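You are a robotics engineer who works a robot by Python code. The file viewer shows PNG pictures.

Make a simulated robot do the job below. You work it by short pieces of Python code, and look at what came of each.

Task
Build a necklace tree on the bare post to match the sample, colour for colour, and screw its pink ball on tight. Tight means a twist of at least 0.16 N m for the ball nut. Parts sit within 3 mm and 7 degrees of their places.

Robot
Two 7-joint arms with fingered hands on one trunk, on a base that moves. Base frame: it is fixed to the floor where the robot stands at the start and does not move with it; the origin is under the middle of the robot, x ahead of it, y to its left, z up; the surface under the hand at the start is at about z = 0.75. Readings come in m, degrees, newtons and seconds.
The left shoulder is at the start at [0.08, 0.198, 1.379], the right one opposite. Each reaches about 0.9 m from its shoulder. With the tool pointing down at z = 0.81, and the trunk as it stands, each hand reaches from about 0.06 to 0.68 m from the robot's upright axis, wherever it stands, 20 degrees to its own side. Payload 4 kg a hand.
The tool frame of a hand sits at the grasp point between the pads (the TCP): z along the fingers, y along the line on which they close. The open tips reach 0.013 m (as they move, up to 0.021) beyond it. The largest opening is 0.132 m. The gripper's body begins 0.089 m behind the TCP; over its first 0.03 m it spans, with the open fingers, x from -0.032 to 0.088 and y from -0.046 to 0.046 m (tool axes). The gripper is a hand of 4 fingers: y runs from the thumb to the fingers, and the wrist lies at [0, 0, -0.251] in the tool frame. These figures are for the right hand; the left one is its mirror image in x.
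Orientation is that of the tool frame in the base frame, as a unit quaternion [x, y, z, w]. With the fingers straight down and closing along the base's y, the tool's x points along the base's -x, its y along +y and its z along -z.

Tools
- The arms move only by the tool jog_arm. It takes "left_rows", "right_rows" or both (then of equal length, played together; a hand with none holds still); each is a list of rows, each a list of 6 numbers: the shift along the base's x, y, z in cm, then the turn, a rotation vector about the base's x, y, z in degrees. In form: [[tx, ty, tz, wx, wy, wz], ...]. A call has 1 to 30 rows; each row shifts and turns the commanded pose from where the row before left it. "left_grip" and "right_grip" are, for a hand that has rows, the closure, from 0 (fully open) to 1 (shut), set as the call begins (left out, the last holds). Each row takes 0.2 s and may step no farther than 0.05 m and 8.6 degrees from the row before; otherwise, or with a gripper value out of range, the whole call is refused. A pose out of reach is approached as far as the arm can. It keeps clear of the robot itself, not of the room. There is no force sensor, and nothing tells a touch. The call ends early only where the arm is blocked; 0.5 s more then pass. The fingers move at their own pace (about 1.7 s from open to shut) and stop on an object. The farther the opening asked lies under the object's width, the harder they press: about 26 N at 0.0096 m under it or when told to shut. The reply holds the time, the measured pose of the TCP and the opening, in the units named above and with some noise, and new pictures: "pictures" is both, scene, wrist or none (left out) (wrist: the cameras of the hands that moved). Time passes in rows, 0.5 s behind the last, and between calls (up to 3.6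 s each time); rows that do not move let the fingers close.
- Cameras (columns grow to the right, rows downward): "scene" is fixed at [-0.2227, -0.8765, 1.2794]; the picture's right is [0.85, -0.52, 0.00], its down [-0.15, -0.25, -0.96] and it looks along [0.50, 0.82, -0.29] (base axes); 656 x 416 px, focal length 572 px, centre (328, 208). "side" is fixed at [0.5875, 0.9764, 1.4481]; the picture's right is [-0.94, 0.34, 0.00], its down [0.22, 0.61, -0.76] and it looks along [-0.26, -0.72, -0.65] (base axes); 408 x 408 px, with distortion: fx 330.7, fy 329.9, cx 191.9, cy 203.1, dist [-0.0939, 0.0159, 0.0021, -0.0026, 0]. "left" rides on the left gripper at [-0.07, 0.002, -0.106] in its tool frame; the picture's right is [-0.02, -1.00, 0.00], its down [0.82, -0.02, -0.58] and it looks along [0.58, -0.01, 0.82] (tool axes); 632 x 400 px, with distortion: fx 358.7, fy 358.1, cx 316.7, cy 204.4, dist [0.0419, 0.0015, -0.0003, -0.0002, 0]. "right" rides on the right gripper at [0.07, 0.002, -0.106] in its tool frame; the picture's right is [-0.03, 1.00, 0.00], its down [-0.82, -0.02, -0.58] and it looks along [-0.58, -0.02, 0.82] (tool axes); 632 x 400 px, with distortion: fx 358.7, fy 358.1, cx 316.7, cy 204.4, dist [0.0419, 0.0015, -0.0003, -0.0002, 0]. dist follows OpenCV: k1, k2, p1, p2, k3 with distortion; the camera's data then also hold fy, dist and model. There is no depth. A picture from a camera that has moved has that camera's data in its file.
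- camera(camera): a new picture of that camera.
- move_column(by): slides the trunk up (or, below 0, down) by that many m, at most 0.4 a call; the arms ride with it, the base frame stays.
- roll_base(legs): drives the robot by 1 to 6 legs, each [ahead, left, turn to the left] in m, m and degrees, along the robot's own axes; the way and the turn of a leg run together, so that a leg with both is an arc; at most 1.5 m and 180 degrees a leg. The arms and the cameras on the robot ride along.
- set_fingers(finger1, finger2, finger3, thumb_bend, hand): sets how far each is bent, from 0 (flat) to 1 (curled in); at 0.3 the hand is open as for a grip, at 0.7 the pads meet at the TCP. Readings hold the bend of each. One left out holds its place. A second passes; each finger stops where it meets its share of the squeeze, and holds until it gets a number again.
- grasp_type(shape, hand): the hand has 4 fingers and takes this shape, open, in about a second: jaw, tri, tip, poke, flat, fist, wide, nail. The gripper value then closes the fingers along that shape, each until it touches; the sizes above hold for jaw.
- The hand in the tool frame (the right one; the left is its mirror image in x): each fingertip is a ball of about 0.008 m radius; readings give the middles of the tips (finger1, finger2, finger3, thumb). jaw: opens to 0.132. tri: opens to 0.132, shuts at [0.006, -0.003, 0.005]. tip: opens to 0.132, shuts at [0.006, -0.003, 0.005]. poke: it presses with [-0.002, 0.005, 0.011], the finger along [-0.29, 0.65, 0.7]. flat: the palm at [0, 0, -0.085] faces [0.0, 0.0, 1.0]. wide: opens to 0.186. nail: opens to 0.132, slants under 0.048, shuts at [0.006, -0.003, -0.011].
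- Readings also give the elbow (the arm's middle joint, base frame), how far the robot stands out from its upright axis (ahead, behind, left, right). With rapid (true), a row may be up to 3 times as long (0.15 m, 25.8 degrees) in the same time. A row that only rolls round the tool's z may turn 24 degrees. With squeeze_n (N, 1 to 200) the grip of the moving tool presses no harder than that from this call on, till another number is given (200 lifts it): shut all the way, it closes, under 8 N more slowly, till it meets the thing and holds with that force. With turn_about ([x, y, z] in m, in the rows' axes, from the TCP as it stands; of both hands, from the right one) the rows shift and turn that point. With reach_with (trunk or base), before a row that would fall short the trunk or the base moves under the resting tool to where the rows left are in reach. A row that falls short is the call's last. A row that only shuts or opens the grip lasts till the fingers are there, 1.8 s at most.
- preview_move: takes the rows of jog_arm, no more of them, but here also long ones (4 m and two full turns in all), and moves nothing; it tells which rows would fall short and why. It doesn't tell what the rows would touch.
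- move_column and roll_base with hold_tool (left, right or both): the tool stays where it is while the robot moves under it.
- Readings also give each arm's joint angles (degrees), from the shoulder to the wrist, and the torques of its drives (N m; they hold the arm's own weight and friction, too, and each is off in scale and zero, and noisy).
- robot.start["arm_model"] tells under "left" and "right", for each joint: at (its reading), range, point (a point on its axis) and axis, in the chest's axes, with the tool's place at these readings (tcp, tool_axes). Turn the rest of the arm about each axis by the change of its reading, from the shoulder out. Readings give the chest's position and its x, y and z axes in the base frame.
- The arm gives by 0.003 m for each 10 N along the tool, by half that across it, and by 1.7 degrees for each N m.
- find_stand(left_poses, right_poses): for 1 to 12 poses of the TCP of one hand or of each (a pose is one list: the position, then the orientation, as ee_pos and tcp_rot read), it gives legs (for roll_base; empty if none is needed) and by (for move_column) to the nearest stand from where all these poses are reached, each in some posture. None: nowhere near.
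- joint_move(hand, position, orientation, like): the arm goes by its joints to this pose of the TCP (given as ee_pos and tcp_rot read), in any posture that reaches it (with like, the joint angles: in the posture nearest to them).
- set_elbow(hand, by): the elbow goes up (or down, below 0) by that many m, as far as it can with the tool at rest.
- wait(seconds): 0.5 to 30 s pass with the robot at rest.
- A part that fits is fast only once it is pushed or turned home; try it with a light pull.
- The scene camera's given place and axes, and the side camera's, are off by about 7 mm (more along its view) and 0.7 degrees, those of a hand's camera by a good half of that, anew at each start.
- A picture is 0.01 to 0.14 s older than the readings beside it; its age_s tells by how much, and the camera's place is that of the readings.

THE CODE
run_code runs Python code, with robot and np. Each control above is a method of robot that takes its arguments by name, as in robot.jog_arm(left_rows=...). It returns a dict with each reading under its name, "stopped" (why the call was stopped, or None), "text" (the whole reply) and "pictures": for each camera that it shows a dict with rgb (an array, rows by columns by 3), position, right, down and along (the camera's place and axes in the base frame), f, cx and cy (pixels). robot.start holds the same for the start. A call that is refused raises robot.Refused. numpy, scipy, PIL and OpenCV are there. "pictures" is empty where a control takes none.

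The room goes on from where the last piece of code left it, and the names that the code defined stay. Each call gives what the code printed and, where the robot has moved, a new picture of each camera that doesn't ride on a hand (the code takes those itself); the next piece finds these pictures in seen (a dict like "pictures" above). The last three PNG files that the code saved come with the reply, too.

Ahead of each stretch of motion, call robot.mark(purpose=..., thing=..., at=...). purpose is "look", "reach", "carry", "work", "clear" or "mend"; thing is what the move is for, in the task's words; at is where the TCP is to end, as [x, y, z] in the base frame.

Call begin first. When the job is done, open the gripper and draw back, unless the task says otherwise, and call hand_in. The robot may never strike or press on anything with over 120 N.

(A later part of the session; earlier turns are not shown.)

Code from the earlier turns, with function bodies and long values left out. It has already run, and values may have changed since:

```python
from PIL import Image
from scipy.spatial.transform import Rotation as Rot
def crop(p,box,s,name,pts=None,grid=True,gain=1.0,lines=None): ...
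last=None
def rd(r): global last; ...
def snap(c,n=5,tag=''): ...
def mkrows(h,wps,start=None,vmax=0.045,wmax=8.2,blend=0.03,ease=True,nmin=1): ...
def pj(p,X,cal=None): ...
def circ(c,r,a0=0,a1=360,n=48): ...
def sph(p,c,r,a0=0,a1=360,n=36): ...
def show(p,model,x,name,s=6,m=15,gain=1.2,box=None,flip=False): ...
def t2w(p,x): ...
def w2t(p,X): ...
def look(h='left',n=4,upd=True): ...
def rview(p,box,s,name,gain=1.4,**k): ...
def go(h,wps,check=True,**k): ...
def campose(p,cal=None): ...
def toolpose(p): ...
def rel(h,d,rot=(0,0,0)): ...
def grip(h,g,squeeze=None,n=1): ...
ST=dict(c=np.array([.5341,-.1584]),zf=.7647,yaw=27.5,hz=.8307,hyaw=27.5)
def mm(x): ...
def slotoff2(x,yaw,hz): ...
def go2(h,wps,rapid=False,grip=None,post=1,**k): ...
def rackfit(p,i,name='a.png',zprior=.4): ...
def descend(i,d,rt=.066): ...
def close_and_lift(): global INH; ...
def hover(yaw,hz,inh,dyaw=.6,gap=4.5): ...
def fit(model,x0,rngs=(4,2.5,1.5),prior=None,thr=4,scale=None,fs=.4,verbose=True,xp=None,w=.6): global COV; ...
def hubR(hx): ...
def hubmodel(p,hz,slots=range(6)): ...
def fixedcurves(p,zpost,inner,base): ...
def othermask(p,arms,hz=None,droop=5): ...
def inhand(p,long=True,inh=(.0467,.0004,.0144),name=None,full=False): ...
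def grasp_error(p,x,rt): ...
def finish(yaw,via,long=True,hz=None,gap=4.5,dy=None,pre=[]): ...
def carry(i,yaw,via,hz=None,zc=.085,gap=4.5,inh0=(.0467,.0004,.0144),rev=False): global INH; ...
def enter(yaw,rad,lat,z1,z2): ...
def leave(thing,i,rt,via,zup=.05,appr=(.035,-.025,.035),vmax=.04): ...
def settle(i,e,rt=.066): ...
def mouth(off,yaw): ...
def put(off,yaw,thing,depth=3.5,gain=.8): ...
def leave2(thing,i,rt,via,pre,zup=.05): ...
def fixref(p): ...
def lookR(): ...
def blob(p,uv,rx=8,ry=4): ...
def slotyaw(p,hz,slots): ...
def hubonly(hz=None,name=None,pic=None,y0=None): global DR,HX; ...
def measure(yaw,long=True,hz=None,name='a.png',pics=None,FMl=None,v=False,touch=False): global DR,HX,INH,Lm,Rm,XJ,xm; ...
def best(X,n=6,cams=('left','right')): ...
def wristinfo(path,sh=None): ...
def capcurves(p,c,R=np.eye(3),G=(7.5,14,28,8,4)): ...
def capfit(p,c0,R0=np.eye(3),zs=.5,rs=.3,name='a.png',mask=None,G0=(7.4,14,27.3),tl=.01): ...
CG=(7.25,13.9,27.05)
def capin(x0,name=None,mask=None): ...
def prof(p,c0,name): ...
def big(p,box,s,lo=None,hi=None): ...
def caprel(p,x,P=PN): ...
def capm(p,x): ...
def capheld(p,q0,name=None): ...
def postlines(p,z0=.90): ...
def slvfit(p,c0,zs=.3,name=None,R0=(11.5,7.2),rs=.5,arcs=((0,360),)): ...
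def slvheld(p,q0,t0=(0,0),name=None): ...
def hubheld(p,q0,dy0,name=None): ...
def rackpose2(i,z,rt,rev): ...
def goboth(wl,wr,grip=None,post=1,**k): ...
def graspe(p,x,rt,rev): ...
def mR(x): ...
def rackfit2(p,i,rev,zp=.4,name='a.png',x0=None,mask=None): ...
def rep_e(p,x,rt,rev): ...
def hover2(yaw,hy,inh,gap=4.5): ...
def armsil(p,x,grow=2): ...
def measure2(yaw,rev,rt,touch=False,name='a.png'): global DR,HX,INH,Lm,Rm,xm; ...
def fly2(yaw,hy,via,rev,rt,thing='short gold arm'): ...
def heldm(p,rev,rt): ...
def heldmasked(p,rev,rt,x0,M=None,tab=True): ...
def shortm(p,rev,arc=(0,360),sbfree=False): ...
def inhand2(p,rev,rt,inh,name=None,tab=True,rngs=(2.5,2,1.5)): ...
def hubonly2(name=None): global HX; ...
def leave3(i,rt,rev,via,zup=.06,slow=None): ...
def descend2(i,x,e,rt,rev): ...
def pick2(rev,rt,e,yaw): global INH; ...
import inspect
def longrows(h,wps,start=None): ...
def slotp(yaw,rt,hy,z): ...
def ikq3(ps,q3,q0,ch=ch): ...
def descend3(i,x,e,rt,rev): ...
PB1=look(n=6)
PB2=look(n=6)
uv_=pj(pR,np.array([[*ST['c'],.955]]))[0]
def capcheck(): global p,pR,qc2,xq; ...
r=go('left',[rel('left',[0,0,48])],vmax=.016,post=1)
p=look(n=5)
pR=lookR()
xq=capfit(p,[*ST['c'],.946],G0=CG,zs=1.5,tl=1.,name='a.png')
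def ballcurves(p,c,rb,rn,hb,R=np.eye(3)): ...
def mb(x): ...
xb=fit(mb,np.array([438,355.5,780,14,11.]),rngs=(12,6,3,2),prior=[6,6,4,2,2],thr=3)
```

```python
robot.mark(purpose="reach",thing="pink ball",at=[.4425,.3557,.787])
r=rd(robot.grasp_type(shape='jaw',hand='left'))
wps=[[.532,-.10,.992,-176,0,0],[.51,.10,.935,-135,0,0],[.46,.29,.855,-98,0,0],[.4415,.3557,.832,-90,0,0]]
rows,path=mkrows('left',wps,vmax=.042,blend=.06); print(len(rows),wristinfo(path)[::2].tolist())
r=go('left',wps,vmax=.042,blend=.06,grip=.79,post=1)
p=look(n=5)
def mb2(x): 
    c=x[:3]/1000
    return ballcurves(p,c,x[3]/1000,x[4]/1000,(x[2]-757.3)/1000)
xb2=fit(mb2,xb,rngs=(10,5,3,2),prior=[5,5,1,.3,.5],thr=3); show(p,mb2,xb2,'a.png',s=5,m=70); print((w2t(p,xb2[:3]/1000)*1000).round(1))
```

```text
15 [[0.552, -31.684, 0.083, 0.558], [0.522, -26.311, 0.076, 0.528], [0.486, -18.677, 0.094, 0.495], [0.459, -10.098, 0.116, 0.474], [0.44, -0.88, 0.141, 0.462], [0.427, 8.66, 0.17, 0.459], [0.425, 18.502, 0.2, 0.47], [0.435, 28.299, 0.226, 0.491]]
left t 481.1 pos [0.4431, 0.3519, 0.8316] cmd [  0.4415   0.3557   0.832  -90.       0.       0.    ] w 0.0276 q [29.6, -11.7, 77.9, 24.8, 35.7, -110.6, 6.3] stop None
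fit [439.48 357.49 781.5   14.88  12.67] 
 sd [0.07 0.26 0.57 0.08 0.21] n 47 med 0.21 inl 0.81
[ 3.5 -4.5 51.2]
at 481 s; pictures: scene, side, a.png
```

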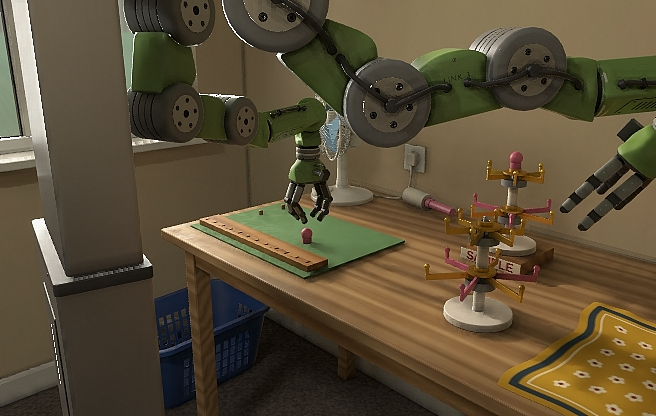

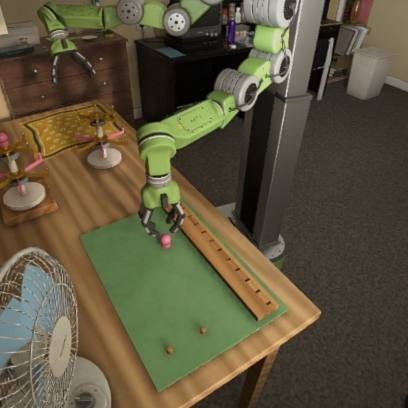

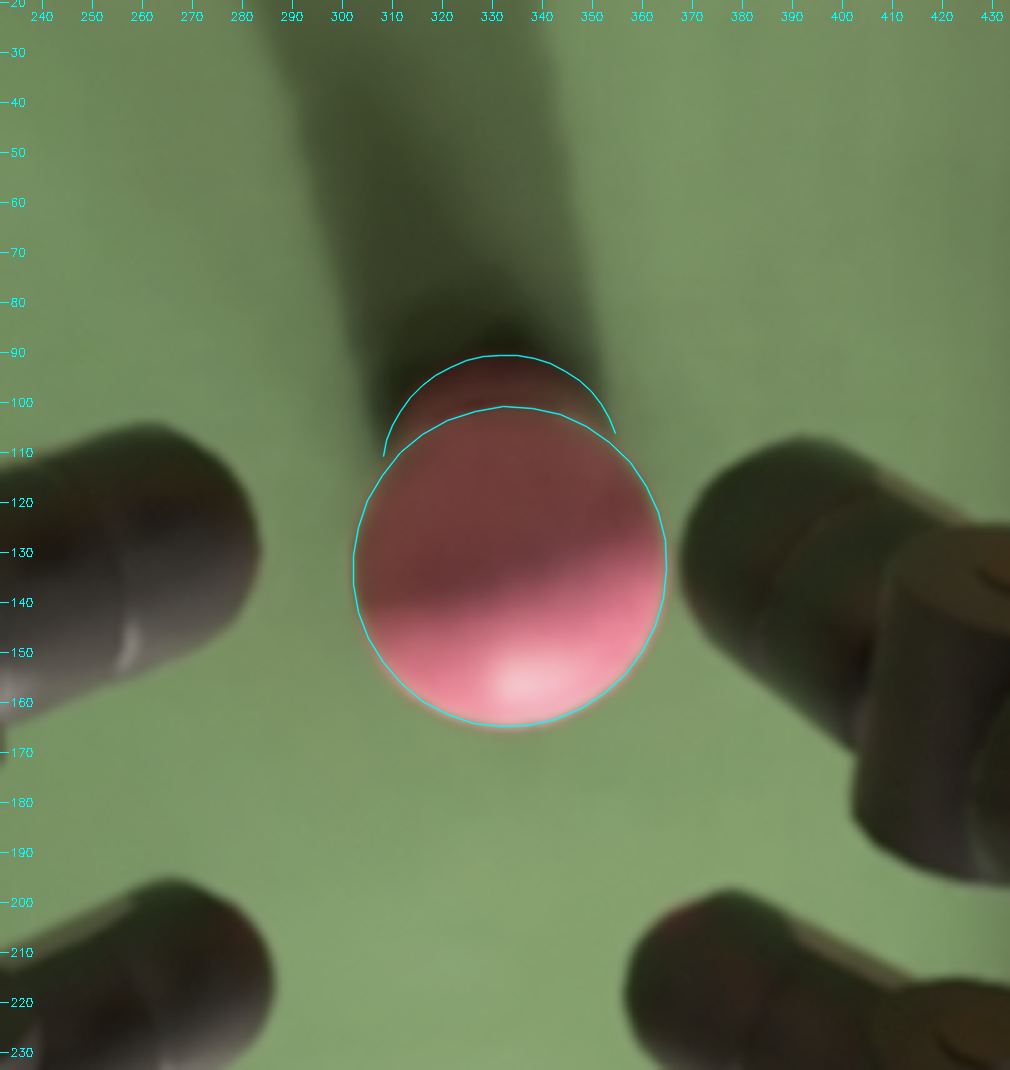

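```python
q=w2t(p,xb2[:3]/1000)*1000; d1=toolpose(p)[1]@(q-[.2,.6,5.3]); print(d1)
r=go('left',[rel('left',[d1[0],d1[1],-17]),rel('left',d1)],vmax=.012,post=1,blend=.01); print(r['left_joint torques'])
p=look(n=5)
def mb3(x):
    c=x[:3]/1000; t=campose(p)[1]; d=t-c; az=np.degrees(np.arctan2(d[1],d[0]))
    return [(p,sph(p,c,x[3]/1000,55,125,14)),(p,sph(p,c,x[3]/1000,-20,20,8)),(p,sph(p,c,x[3]/1000,160,200,8)),(p,sph(p,c,x[3]/1000,245,295,10)),(p,circ([0,0,-.0245],x[4]/1000,az-45,az+45,14)+c)]
xb3=fit(mb3,xb2,rngs=(6,3,2),prior=[3,3,1,.15,.3],thr=3); show(p,mb3,xb3,'a.png',s=5,m=50,gain=1.4); print((w2t(p,xb3[:3]/1000)*1000).round(1))
```

```text
[ -5.2354   3.4036 -45.9214]
left t 482.5 pos [0.4387, 0.3583, 0.7855] cmd [  0.4363   0.3591   0.7861 -90.       0.       0.    ] w 0.0276 q [30.6, -9.8, 70.2, 24.9, 32.0, -102.9, 1.5] stop None
[-0.15, 10.37, 10.9, 5.79, -0.05, 0.0, -0.04]
fit [439.56 356.9  781.46  14.93  12.57] 
 sd [0.07 0.4  0.68 0.09 0.15] n 50 med 0.26 inl 0.78
[-1.2  2.3  3.4]
at 483 s; pictures: scene, side, a.png
```

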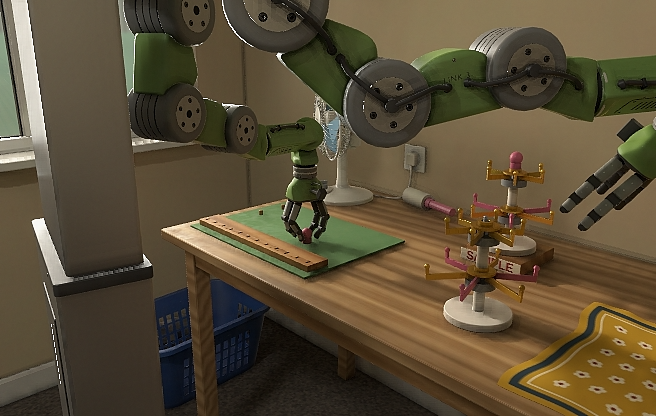

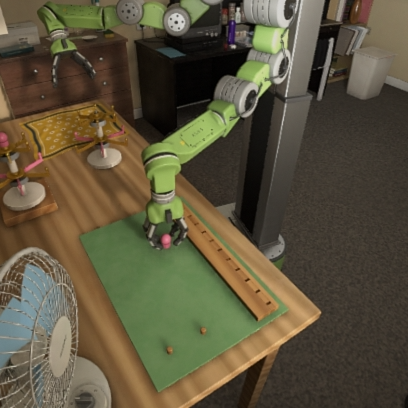

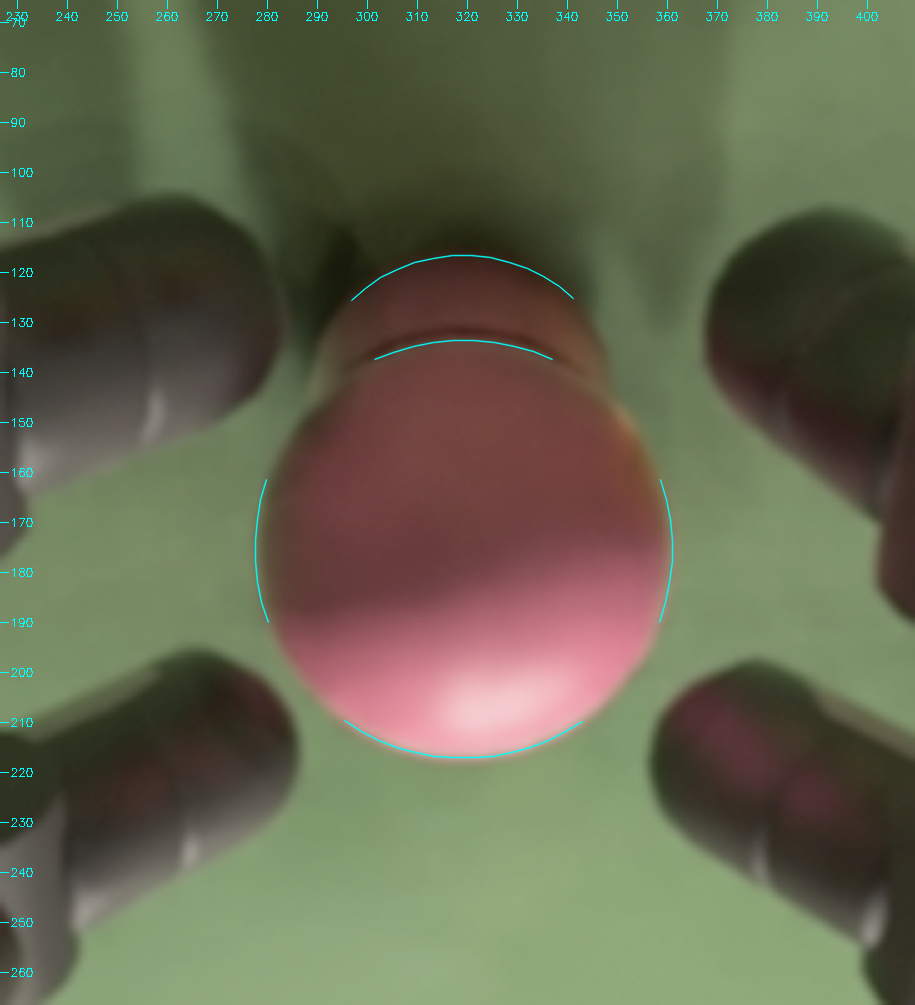

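```python
d1=toolpose(p)[1]@np.array([-.5,1.15,-1.0]); print(d1)
r=go('left',[rel('left',d1)],vmax=.002,post=1)
p=look(n=3); xb3=fit(mb3,xb3,rngs=(6,3,2),prior=[3,3,1,.15,.3],thr=3,verbose=False); q=(w2t(p,xb3[:3]/1000)*1000); print(q.round(1))
assert abs(q[1]-.7)<1.3
r=grip('left',1.0,squeeze=14)
robot.mark(purpose="carry",thing="pink ball onto the post's stud",at=[.534,-.159,.986])
r=go('left',[rel('left',[0,0,24])],vmax=.01,post=1); print(r['left_fingertips'],r['left_joint torques'])
p=look(n=5); LB0=p
def mb4(x):
    c=x[:3]/1000; t=campose(p)[1]; R=Rot.from_rotvec(np.radians([x[3],x[4],0])).as_matrix(); d=R.T@(t-c); az=np.degrees(np.arctan2(d[1],d[0]))
    return [(p,sph(p,c,.01495,65,115,12)),(p,sph(p,c,.01495,-5,18,7)),(p,sph(p,c,.01495,162,185,7)),(p,sph(p,c,.01495,250,290,10)),(p,circ([0,0,-.0245],.01255,az-40,az+40,14)@R.T+c)]
xb4=fit(mb4,np.r_[t2w(p,np.array([0,.0007,.005]))*1000,0,0],rngs=(5,3,2),prior=[2,2,1,3,3],thr=3); show(p,mb4,xb4,'a.png',s=5,m=50,gain=1.4); print((w2t(p,xb4[:3]/1000)*1000).round(1))
```

```text
[ 1.154  -0.4969  0.997 ]
left t 483.0 pos [0.4413, 0.3586, 0.7852] cmd [  0.4374   0.3586   0.7871 -90.       0.       0.    ] w 0.0276 q [30.4, -9.4, 70.1, 24.7, 32.0, -102.8, 1.8] stop None
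[-0.6  0.2  4.1]
grip 0.0 jaw [[-0.0176, 0.0089, 0.0053], [0.0184, 0.0092, 0.006], [0.0179, -0.0106, 0.0053], [-0.0188, -0.0066, 0.0063]] None
left t 485.5 pos [0.4388, 0.3585, 0.8109] cmd [  0.4374   0.3586   0.8111 -90.       0.       0.    ] w 0.0 q [30.4, -11.4, 74.7, 25.0, 34.0, -107.0, 3.8] stop None
[[-0.0179, 0.0075, 0.0048], [0.0176, 0.0044, 0.0049], [0.0179, -0.0066, 0.0033], [-0.0192, -0.0024, 0.0043]] [0.09, 11.65, 10.9, 5.64, 0.1, -0.14, 0.0]
fit [440.2  357.35 804.97   0.     0.  ] 
 sd [0.15 0.69 0.89 3.   3.  ] n 11 med 0.74 inl 0.45
[-0.6  1.   5.3]
at 486 s; pictures: scene, side, a.png
```

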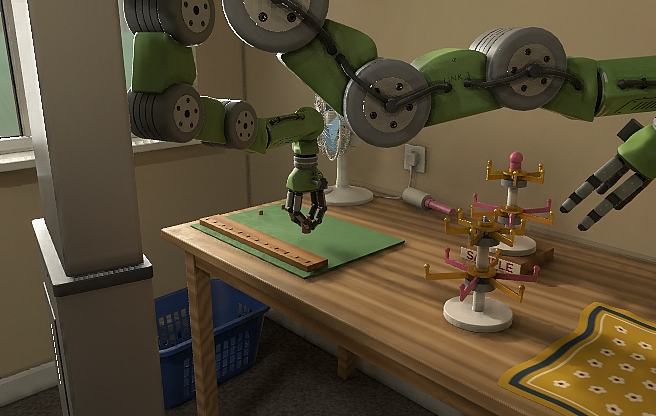

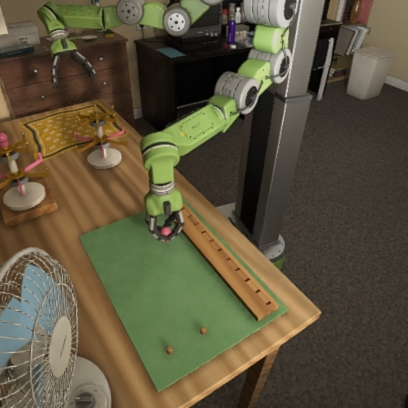

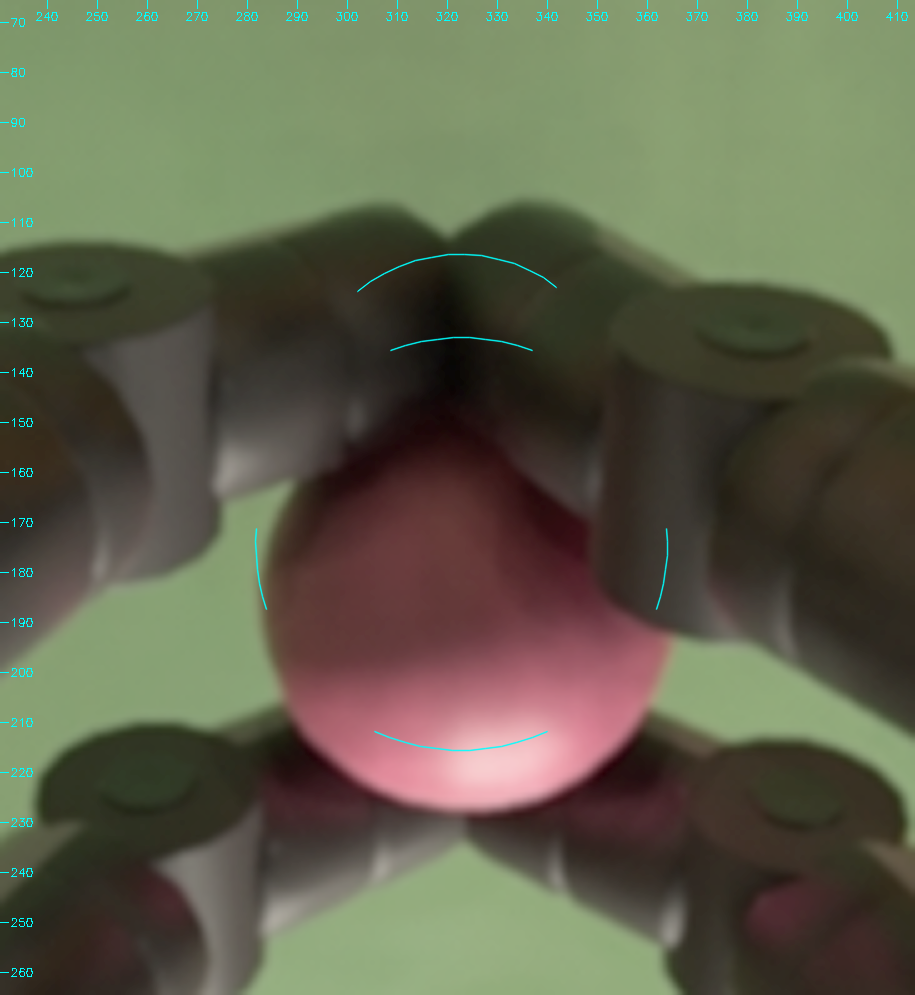

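```python
ps=snap('scene',8); pd=snap('side',8); pR=lookR(); p=look(n=5)
X=t2w(p,np.array([0,0,.005]))
ims=[]
for q_ in (ps,pd,pR):
    a=pj(q_,X[None])[0]; im=crop(q_,(int(a[0])-24,int(a[1])-24,int(a[0])+24,int(a[1])+24),12,None,gain=1.3,grid=False)
    ims.append(im[::-1,::-1] if q_ is pR else im)
Image.fromarray(np.hstack(ims)).save('a.png')
crop(p,(220,80,430,280),5,'b.png',gain=1.8); print(last['time_s'],last['left_fingertips'],last['left_bend'])
```

```text
485.5 [[-0.0179, 0.0075, 0.0048], [0.0176, 0.0044, 0.0049], [0.0179, -0.0066, 0.0033], [-0.0192, -0.0024, 0.0043]] [0.71, 0.72, 0.71, 0.7]
at 486 s; pictures: a.png, b.png
```

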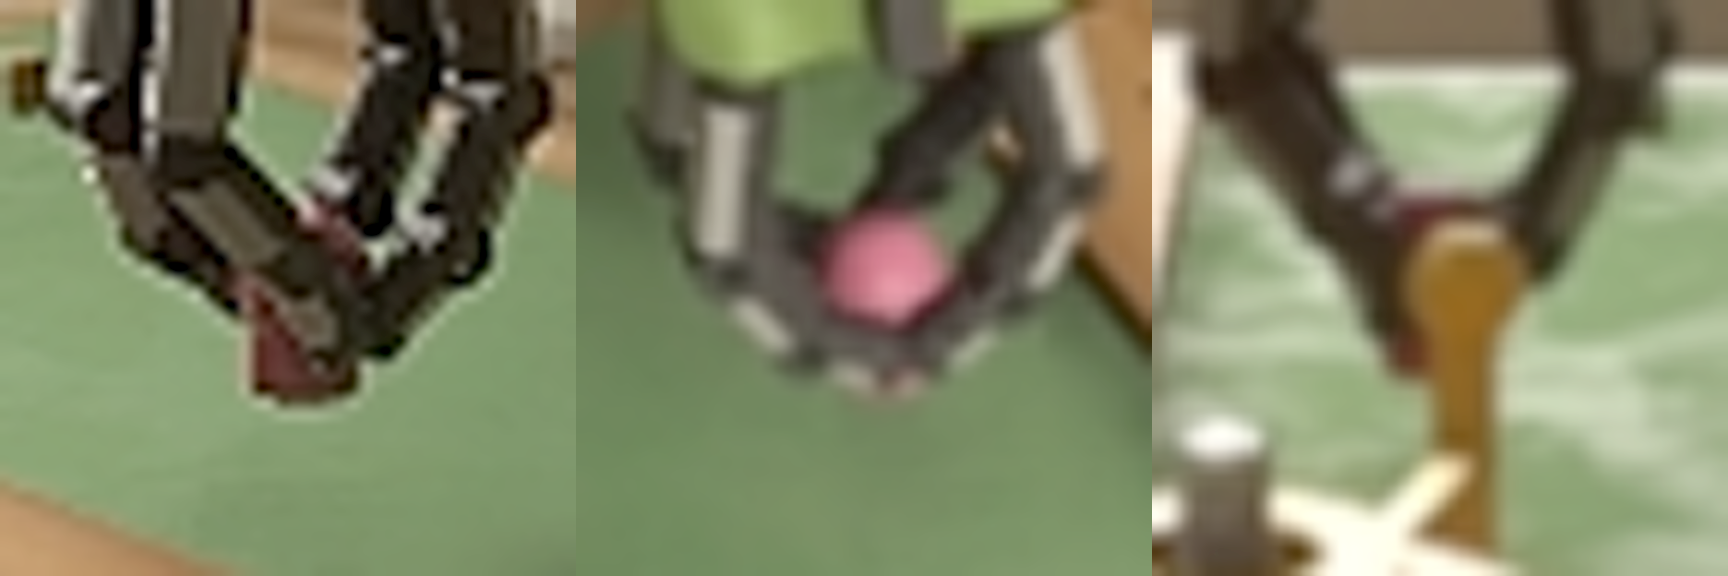

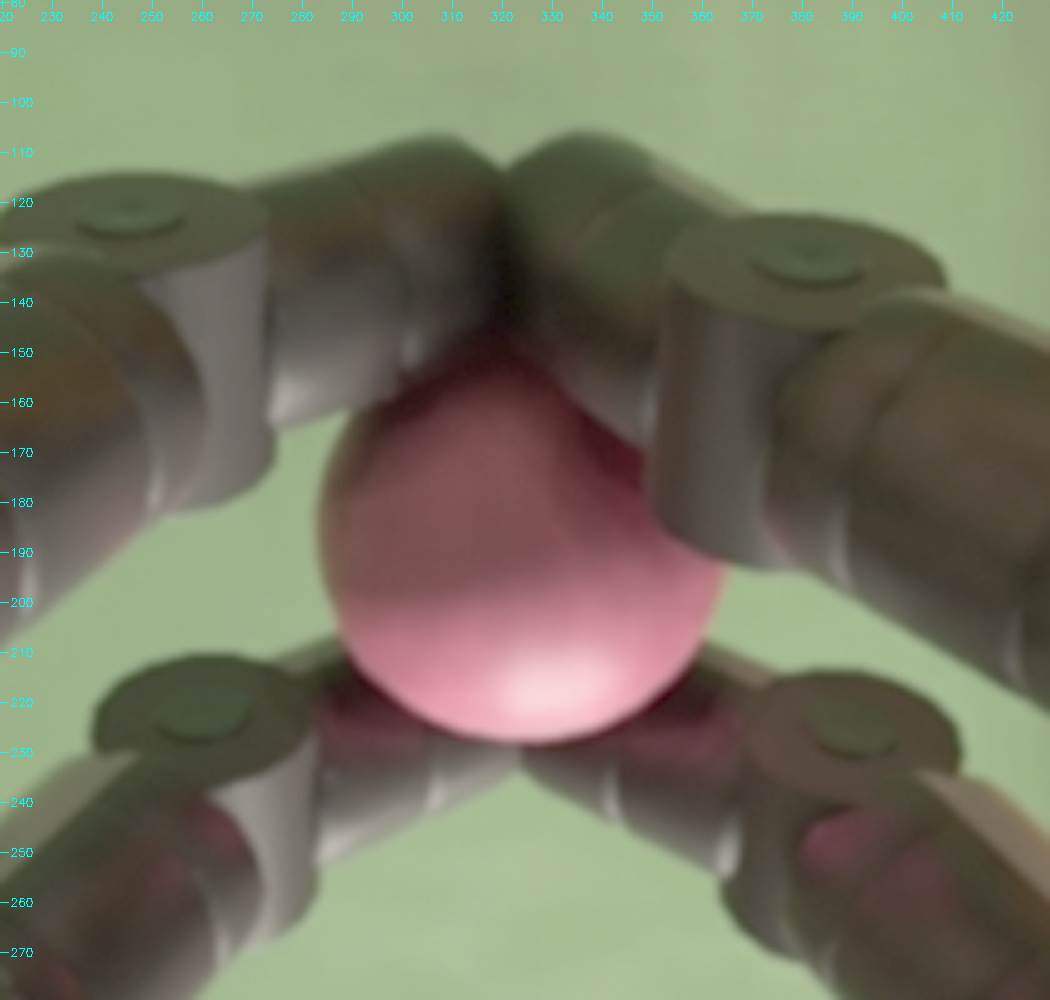

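```python
def mb5(x):
    c=x[:3]/1000
    return [(p,sph(p,c,.01495,15,205,40))]
xb5=fit(mb5,np.r_[t2w(p,np.array([.002,.0007,.001]))*1000],rngs=(5,3,2),prior=[4,4,4],thr=2); show(p,mb5,xb5,'a.png',s=8,m=25,gain=1.5); print((w2t(p,xb5[:3]/1000)*1000).round(1))
LB0=p
```

```text
fit [439.64 360.12 808.45] 
 sd [0.05 0.38 0.45] n 40 med 0.16 inl 0.98
[2.2 0.5 1.8]
at 486 s; pictures: a.png
```

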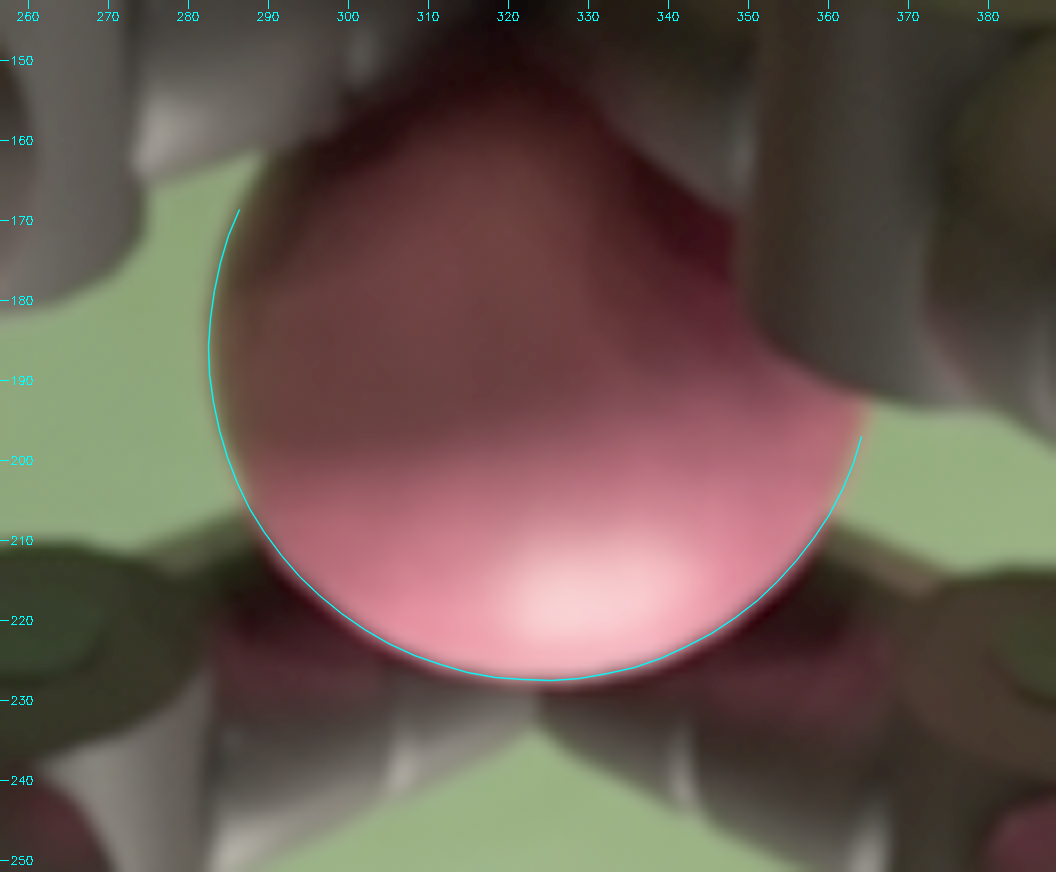

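```python
cx,cy=.5335,-.1588
wps=[[.465,.28,.87,-89,0,0],[.52,.08,.97,-85,0,0],[.532,-.07,1.012,-81,0,0],[cx,cy,1.004,-78,0,0]]
r=go('left',wps,vmax=.035,blend=.06,post=2); print(r['left_fingertips'])
p=look(n=5); pR=lookR(); LB1=p; RB1=pR
xb5=fit(mb5,np.r_[t2w(p,np.array([.002,.0005,.001]))*1000],rngs=(5,3,2),prior=[4,4,4],thr=2); print((w2t(p,xb5[:3]/1000)*1000).round(1))
crop(p,(220,40,430,260),5,'a.png',gain=1.4)
_=rview(pR,(int(uv_[0])-50,int(uv_[1])-20,int(uv_[0])+50,int(uv_[1])+90),10,'b.png')
```

```text
left t 490.5 pos [0.5369, -0.158, 1.0038] cmd [  0.5335  -0.1588   1.004  -78.       0.       0.    ] w 0.0 q [-32.0, 32.1, 67.7, 1.2, 44.1, -125.7, 88.5] stop None
[[-0.0179, 0.0075, 0.0048], [0.0176, 0.0044, 0.0049], [0.0179, -0.0066, 0.0033], [-0.0192, -0.0024, 0.0043]]
fit [ 535.77 -156.79 1002.31] 
 sd [0.08 0.38 0.46] n 40 med 0.14 inl 0.92
[2.1 0.8 1.6]
at 490 s; pictures: scene, side, a.png, b.png
```

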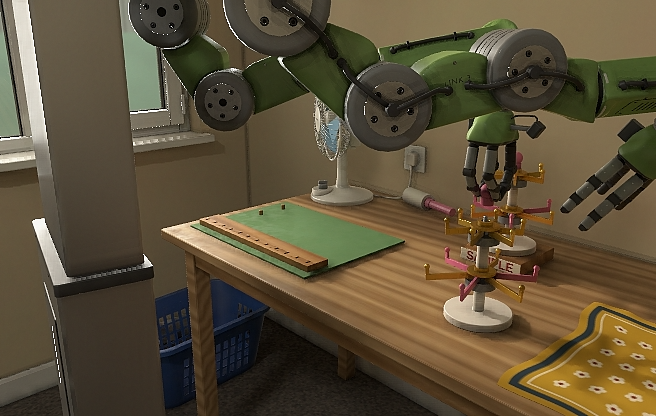

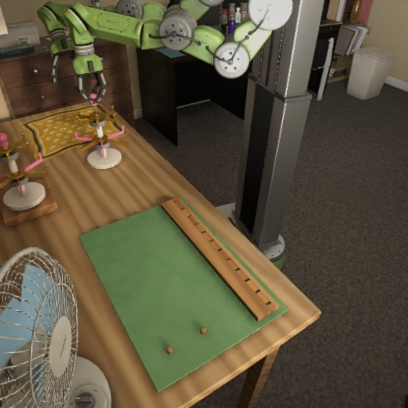

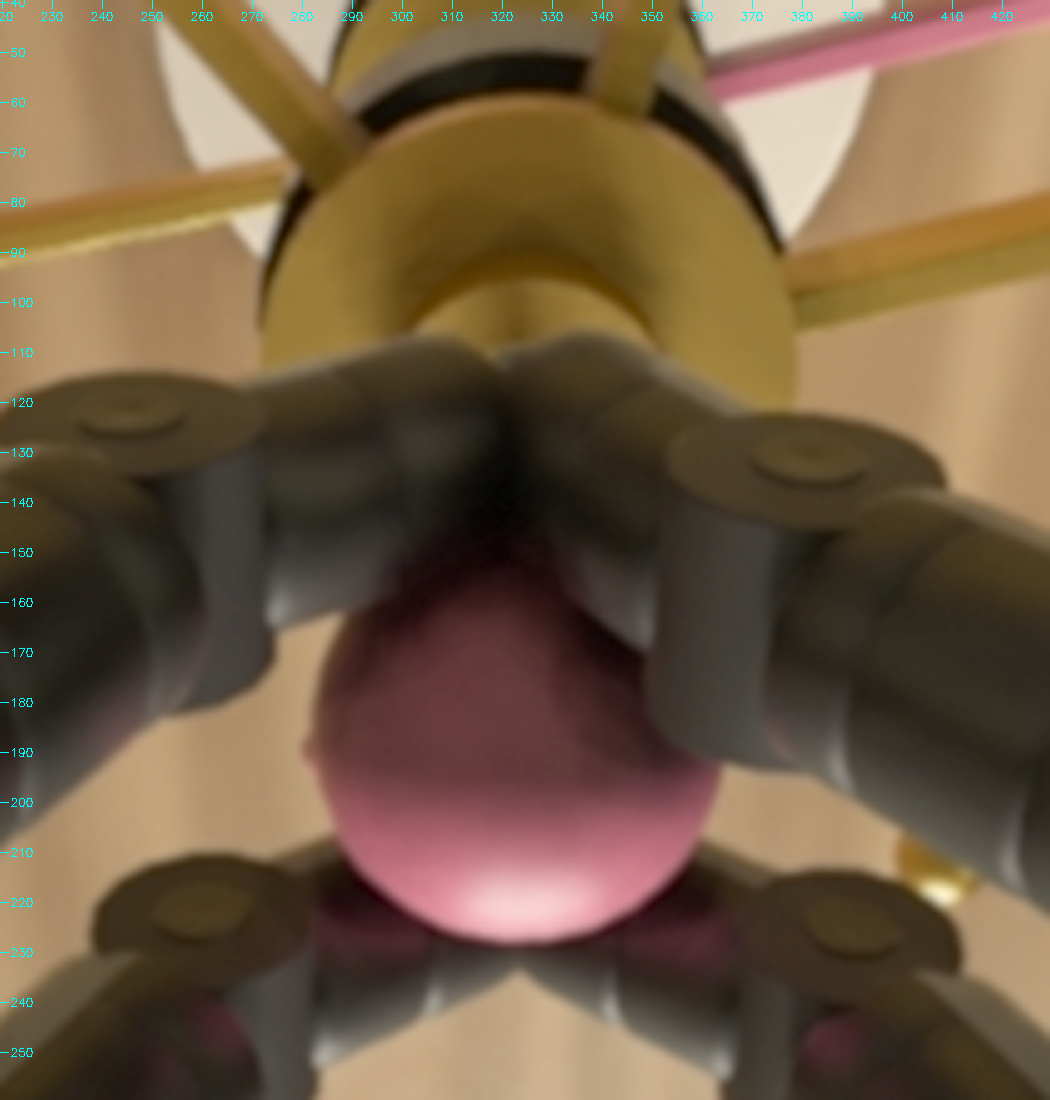

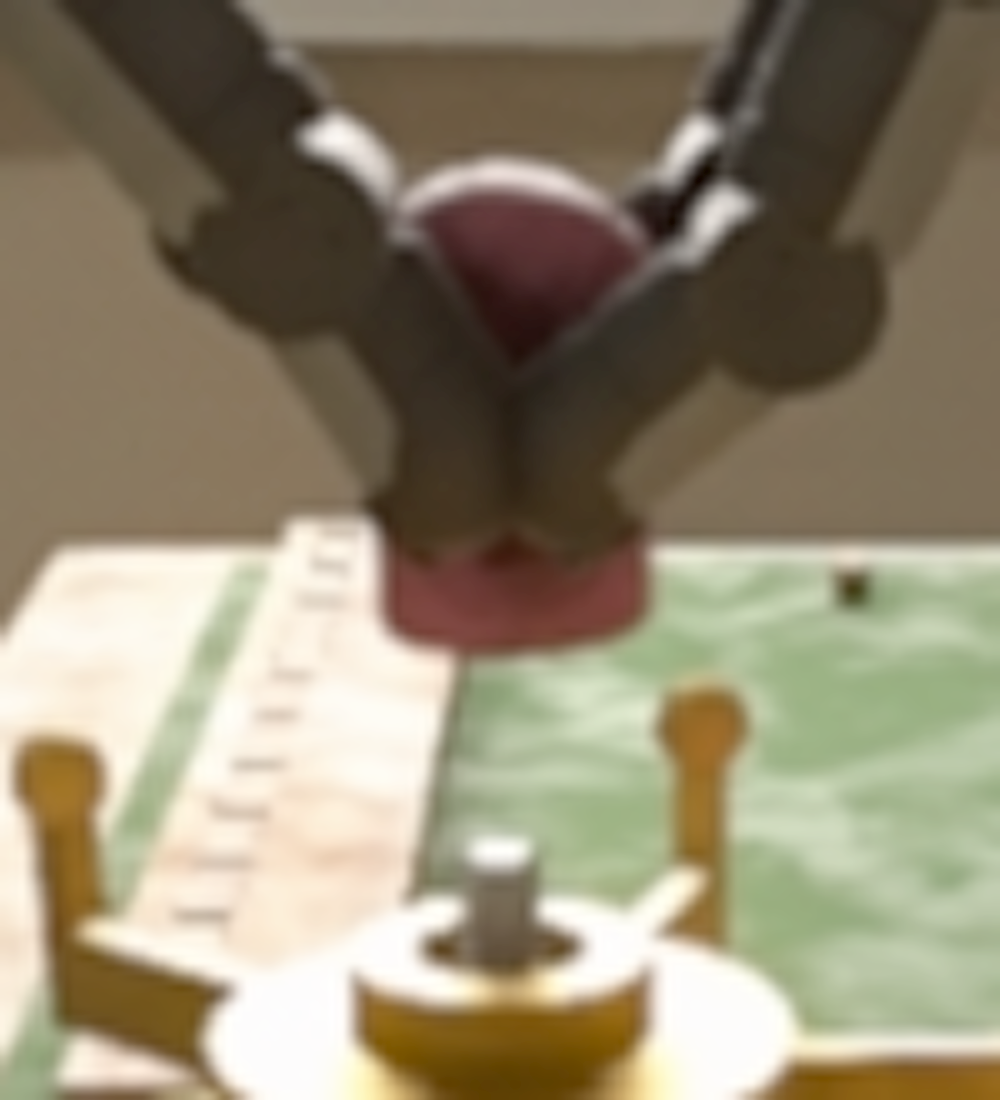

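```python
def Rt2(a,b): return Rot.from_rotvec(np.radians([a,b,0])).as_matrix()
def cylsil(p,c0,ax,r,z0,z1,n=8,sides=(1,-1)):
    t=campose(p)[1]; d=t-c0; d-=ax*(d@ax); D=np.linalg.norm(d); d/=D; e=np.cross(ax,d); s=np.sqrt(1-(r/D)**2)
    return [np.array([c0+ax*z+r*(d*r/D+sg*e*s) for z in np.linspace(z0,z1,n)]) for sg in sides]
def capR(pR,c):
    t=campose(pR)[1]; az=np.degrees(np.arctan2(*(t-c)[1::-1])); Z=np.array([0,0,1.])
    cs=cylsil(pR,c,Z,.014,-.001,-.005,6)+[circ(c-[0,0,.0083],.027,az-70,az+70,30),circ(c,.014,az-75,az-20,8),circ(c,.014,az+20,az+75,8),circ(c-[0,0,.0083],.027,az+85,az+105,6),circ(c-[0,0,.0083],.027,az-105,az-85,6)]
    return [(pR,C) for C in cs]
eR=np.array([np.cos(np.radians(15)),np.sin(np.radians(15)),0]); dRv=np.array([-eR[1],eR[0],0]); C0=np.r_[ST['c'],.9465]
def fitcapR(pR):
    m=lambda x:capR(pR,C0+(eR*x[0]+[0,0,x[1]])/1000)
    x=fit(m,[.8,2.],rngs=(3,2,1.2),prior=[2,2],thr=3,verbose=False); return x,m
def capL(p,c):
    t=campose(p)[1]; az=np.degrees(np.arctan2(*(t-c)[1::-1]))
    return [(p,circ(c-[0,0,.012],.027,az-40,az+40,20)),(p,circ(c-[0,0,.0083],.027,az+62,az+92,10)),(p,circ(c-[0,0,.0083],.027,az-92,az-62,10)),(p,circ(c,.014,az-40,az+40,14))]
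def nutR(pR,cb,R,rb=.0147,rn=.012,hb=.026,top=(235,305),zn=(.001,.005)):
    t=campose(pR)[1]; ax=R[:,2]; f=cb-ax*hb; d=R.T@(t-f); az=np.degrees(np.arctan2(d[1],d[0]))
    return [(pR,sph(pR,cb,rb,top[0]-180,top[1]-180,16))]+[(pR,C) for C in cylsil(pR,f,ax,rn,zn[0],zn[1],6)]+[(pR,circ([0,0,0],rn,az-65,az+65,24)@R.T+f)]
xc_,mC=fitcapR(pR); print('cap in R',xc_)
mL=lambda x:capL(p,C0+np.r_[x,0]/1000); xl=fit(mL,[1.,-1.],rngs=(4,2,1.2),prior=[3,3],thr=2.5)
cb=t2w(p,np.array([.0003,.0007,-.001])); print('ball rel cap (left cam)',((cb-C0)*1000-np.r_[xl,0]).round(2))
cb0=cb-np.r_[xl,0]/1000+(eR*xc_[0]+[0,0,xc_[1]])/1000
mN=lambda x:nutR(pR,cb0+(eR*x[0]+[0,0,x[1]])/1000,Rot.from_rotvec(np.radians(x[2])*dRv).as_matrix(),x[3]/1000,x[4]/1000,x[5]/1000)
xn=fit(mN,[0,0,0,14.7,12,26],rngs=(4,2,1.2),prior=[3,3,5,.2,1,3],thr=3)
show(pR,lambda _:mN(xn)+mC(xc_),None,'b.png',s=10,m=10,flip=True); show(p,mL,xl,'a.png',s=6,m=20)
```

```text
cap in R [0.8057 2.5968]
fit [0.45 0.52] 
 sd [0.07 0.06] n 47 med 0.26 inl 0.96
ball rel cap (left cam) [ 1.54 -0.72 58.41]
fit [-0.16 -1.96 -1.75 14.68 11.88 25.1 ] 
 sd [0.24 0.24 0.69 0.2  0.13 0.27] n 52 med 0.06 inl 1.0
at 490 s; pictures: b.png, a.png
```

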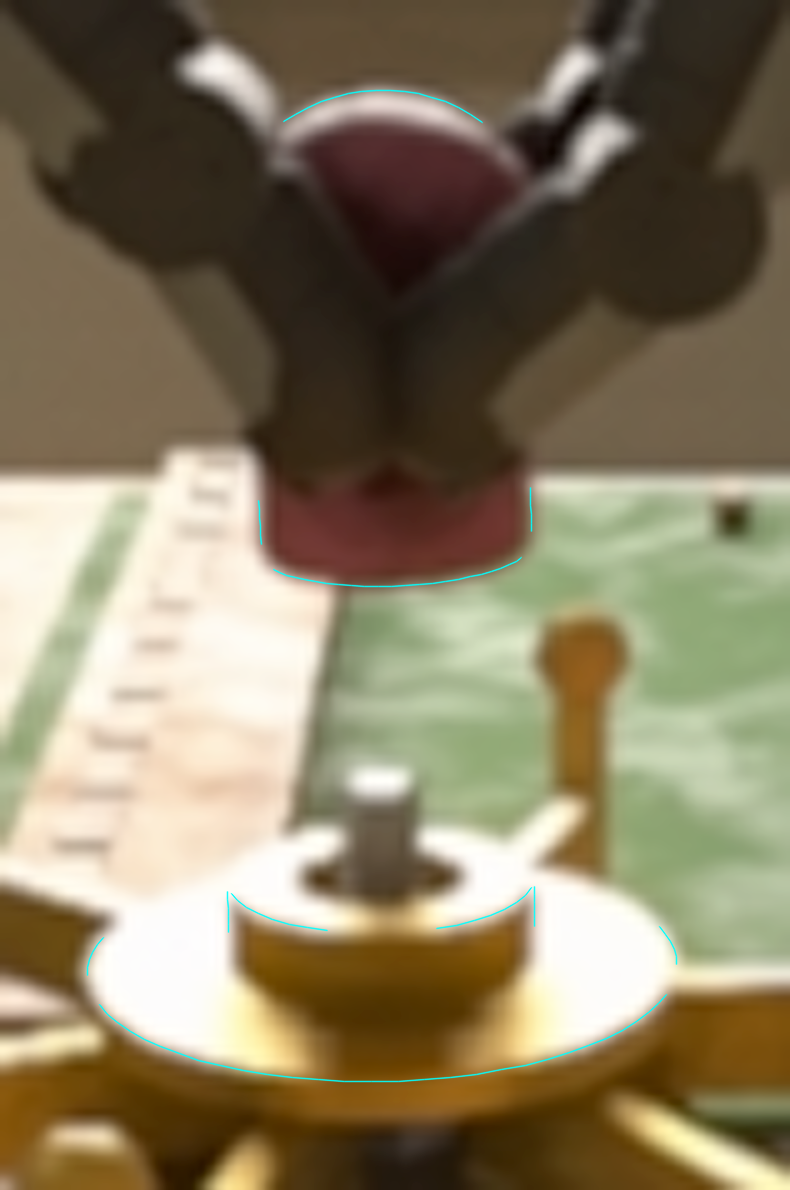

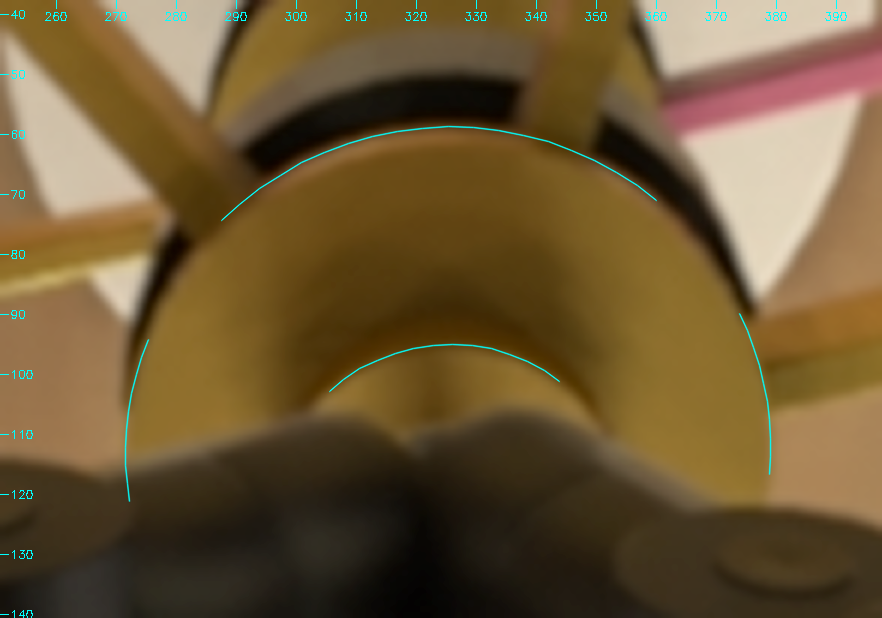

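```python
w=rel('left',[-.7,-.2,-18]); w[3]=0.
r=go('left',[w],vmax=.01,post=2); print(r['left_fingertips'])
def nutcheck(top=(235,305),zn=(.001,.005),sides=True):
    global p,pR,xn,xl,xc_,xb5
    p=look(n=5); pR=lookR()
    xb5=fit(mb5,np.r_[t2w(p,np.array([.002,.0005,.001]))*1000],rngs=(5,3,2),prior=[4,4,4],thr=2,verbose=False); print('ball in tool (r=15)',(w2t(p,xb5[:3]/1000)*1000).round(1))
    crop(p,(230,60,420,260),5,'a.png',gain=1.4)
    _=rview(pR,(int(uv_[0])-50,int(uv_[1])-30,int(uv_[0])+50,int(uv_[1])+70),10,'b.png')
nutcheck()
```

```text
left t 493.1 pos [0.5358, -0.1579, 0.9856] cmd [ 0.5328 -0.159   0.986   0.      0.      0.    ] w 0.0 q [-32.0, 30.8, 67.4, 1.1, 42.5, -123.1, 164.9] stop None
[[-0.0179, 0.0075, 0.0048], [0.0176, 0.0044, 0.0049], [0.0179, -0.0066, 0.0033], [-0.0192, -0.0024, 0.0043]]
ball in tool (r=15) [1.1 0.9 0.5]
at 493 s; pictures: scene, side, a.png, b.png
```

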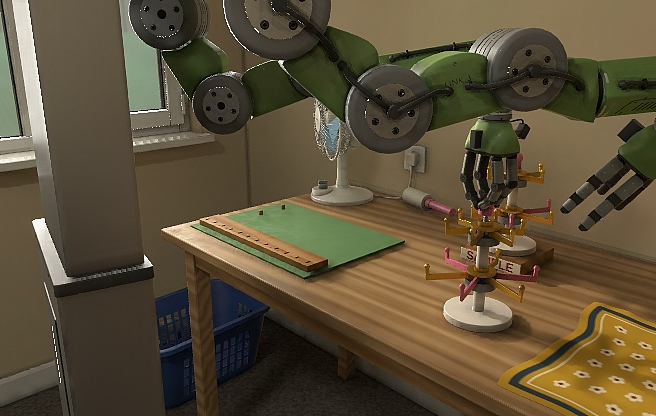

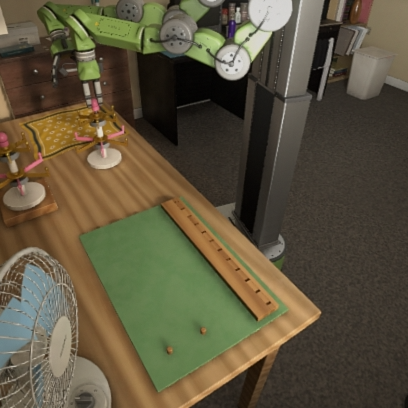

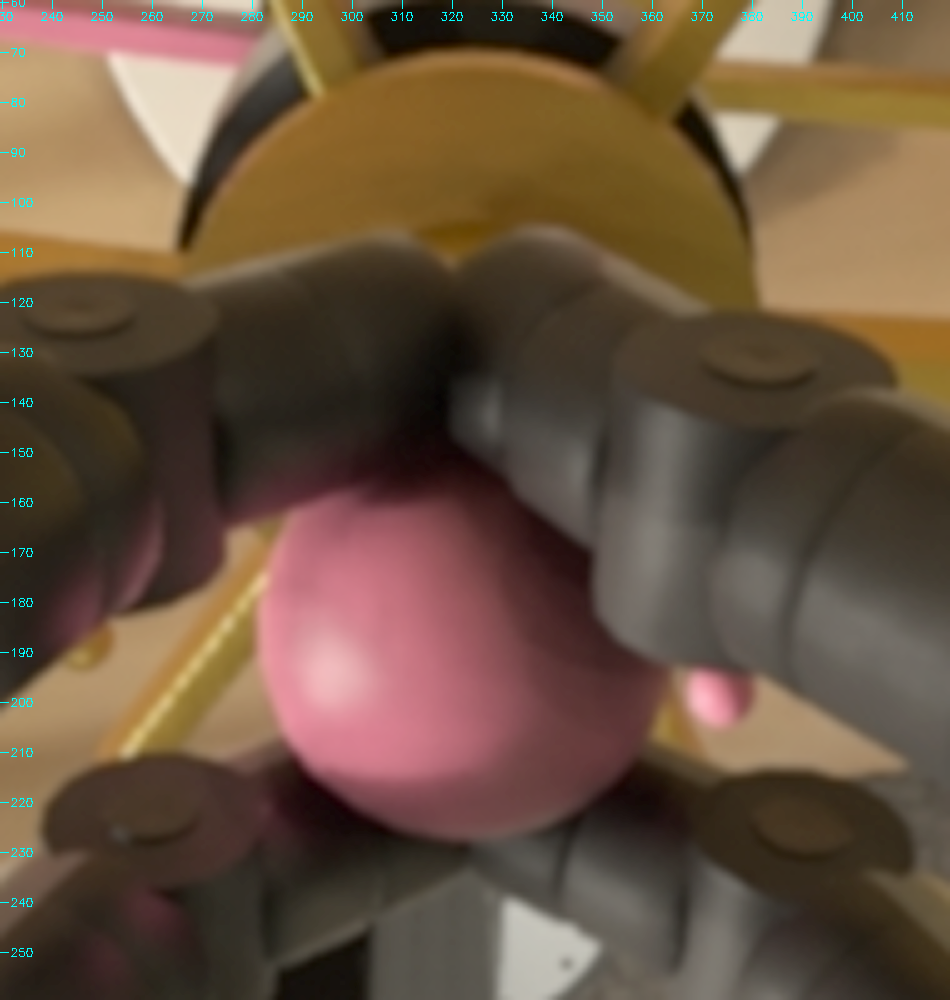

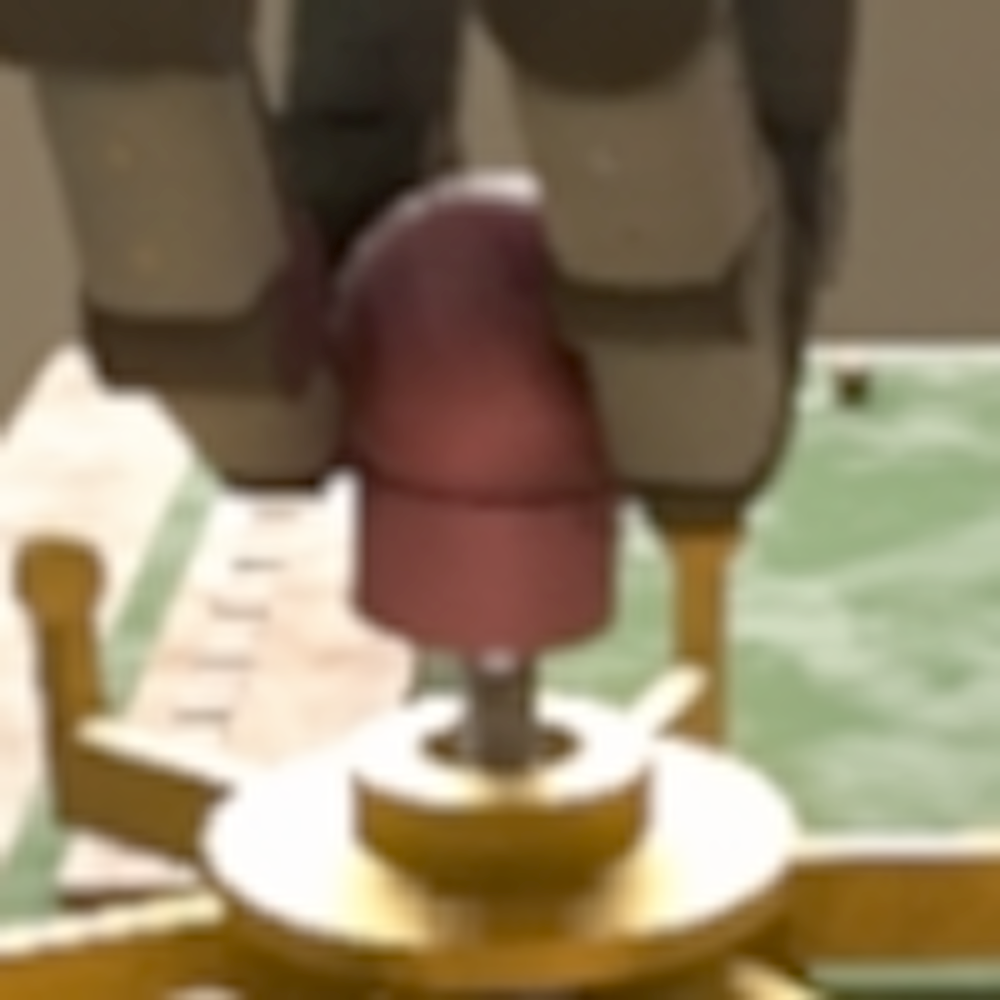

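```python
def capL2(p,c):
    t=campose(p)[1]; az=np.degrees(np.arctan2(*(t-c)[1::-1]))
    return [(p,circ(c-[0,0,.012],.027,az-25,az+25,14)),(p,circ(c-[0,0,.0083],.027,az+42,az+72,10)),(p,circ(c-[0,0,.0083],.027,az-72,az-42,10))]
def nutfit(top=(200,278),zn=(.001,.010),inh=(.0003,.0008,-.0005)):
    global xc_,xl,xn,FOOT
    xc_,mC=fitcapR(pR)
    mL=lambda x:capL2(p,C0+np.r_[x,0]/1000); xl=fit(mL,[1.,0.],rngs=(4,2,1.2),prior=[3,3],thr=2.5,verbose=False)
    cb=t2w(p,np.array(inh)); bl=(cb-C0)*1000-np.r_[xl,0]; print('cap in R',xc_.round(2),'cap in L',xl.round(2),'ball rel cap (left cam)',bl.round(2),'along eR,dR',round(bl@eR,2),round(bl@dRv,2))
    cb0=cb-np.r_[xl,0]/1000+(eR*xc_[0]+[0,0,xc_[1]])/1000
    mN=lambda x:nutR(pR,cb0+(eR*x[0]+[0,0,x[1]])/1000,Rot.from_rotvec(np.radians(x[2])*dRv).as_matrix(),x[3]/1000,x[4]/1000,x[5]/1000,top,zn)
    xn=fit(mN,[0,0,0,14.7,11.9,25.1],rngs=(4,2,1.2),prior=[3,3,5,.2,.3,.5],thr=3)
    FOOT=np.array([bl@eR+xn[0]-xn[5]*np.radians(xn[2]),bl@dRv,bl[2]+xn[1]-xn[5]]); print('foot along eR, dR, above boss',FOOT.round(2))
    show(pR,lambda _:mN(xn)+mC(xc_),None,'b.png',s=10,m=10,flip=True); show(p,mL,xl,'a.png',s=6,m=20)
nutfit()
```

```text
cap in R [0.83 2.68] cap in L [ 0.3  -0.56] ball rel cap (left cam) [ 0.54  0.33 38.41] along eR,dR 0.61 0.18
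fit [-0.37 -0.41  3.7  14.74 11.89 25.09] 
 sd [0.23 0.23 0.75 0.18 0.12 0.25] n 49 med 0.06 inl 1.0
foot along eR, dR, above boss [-1.38  0.18 12.91]
at 493 s; pictures: b.png, a.png
```

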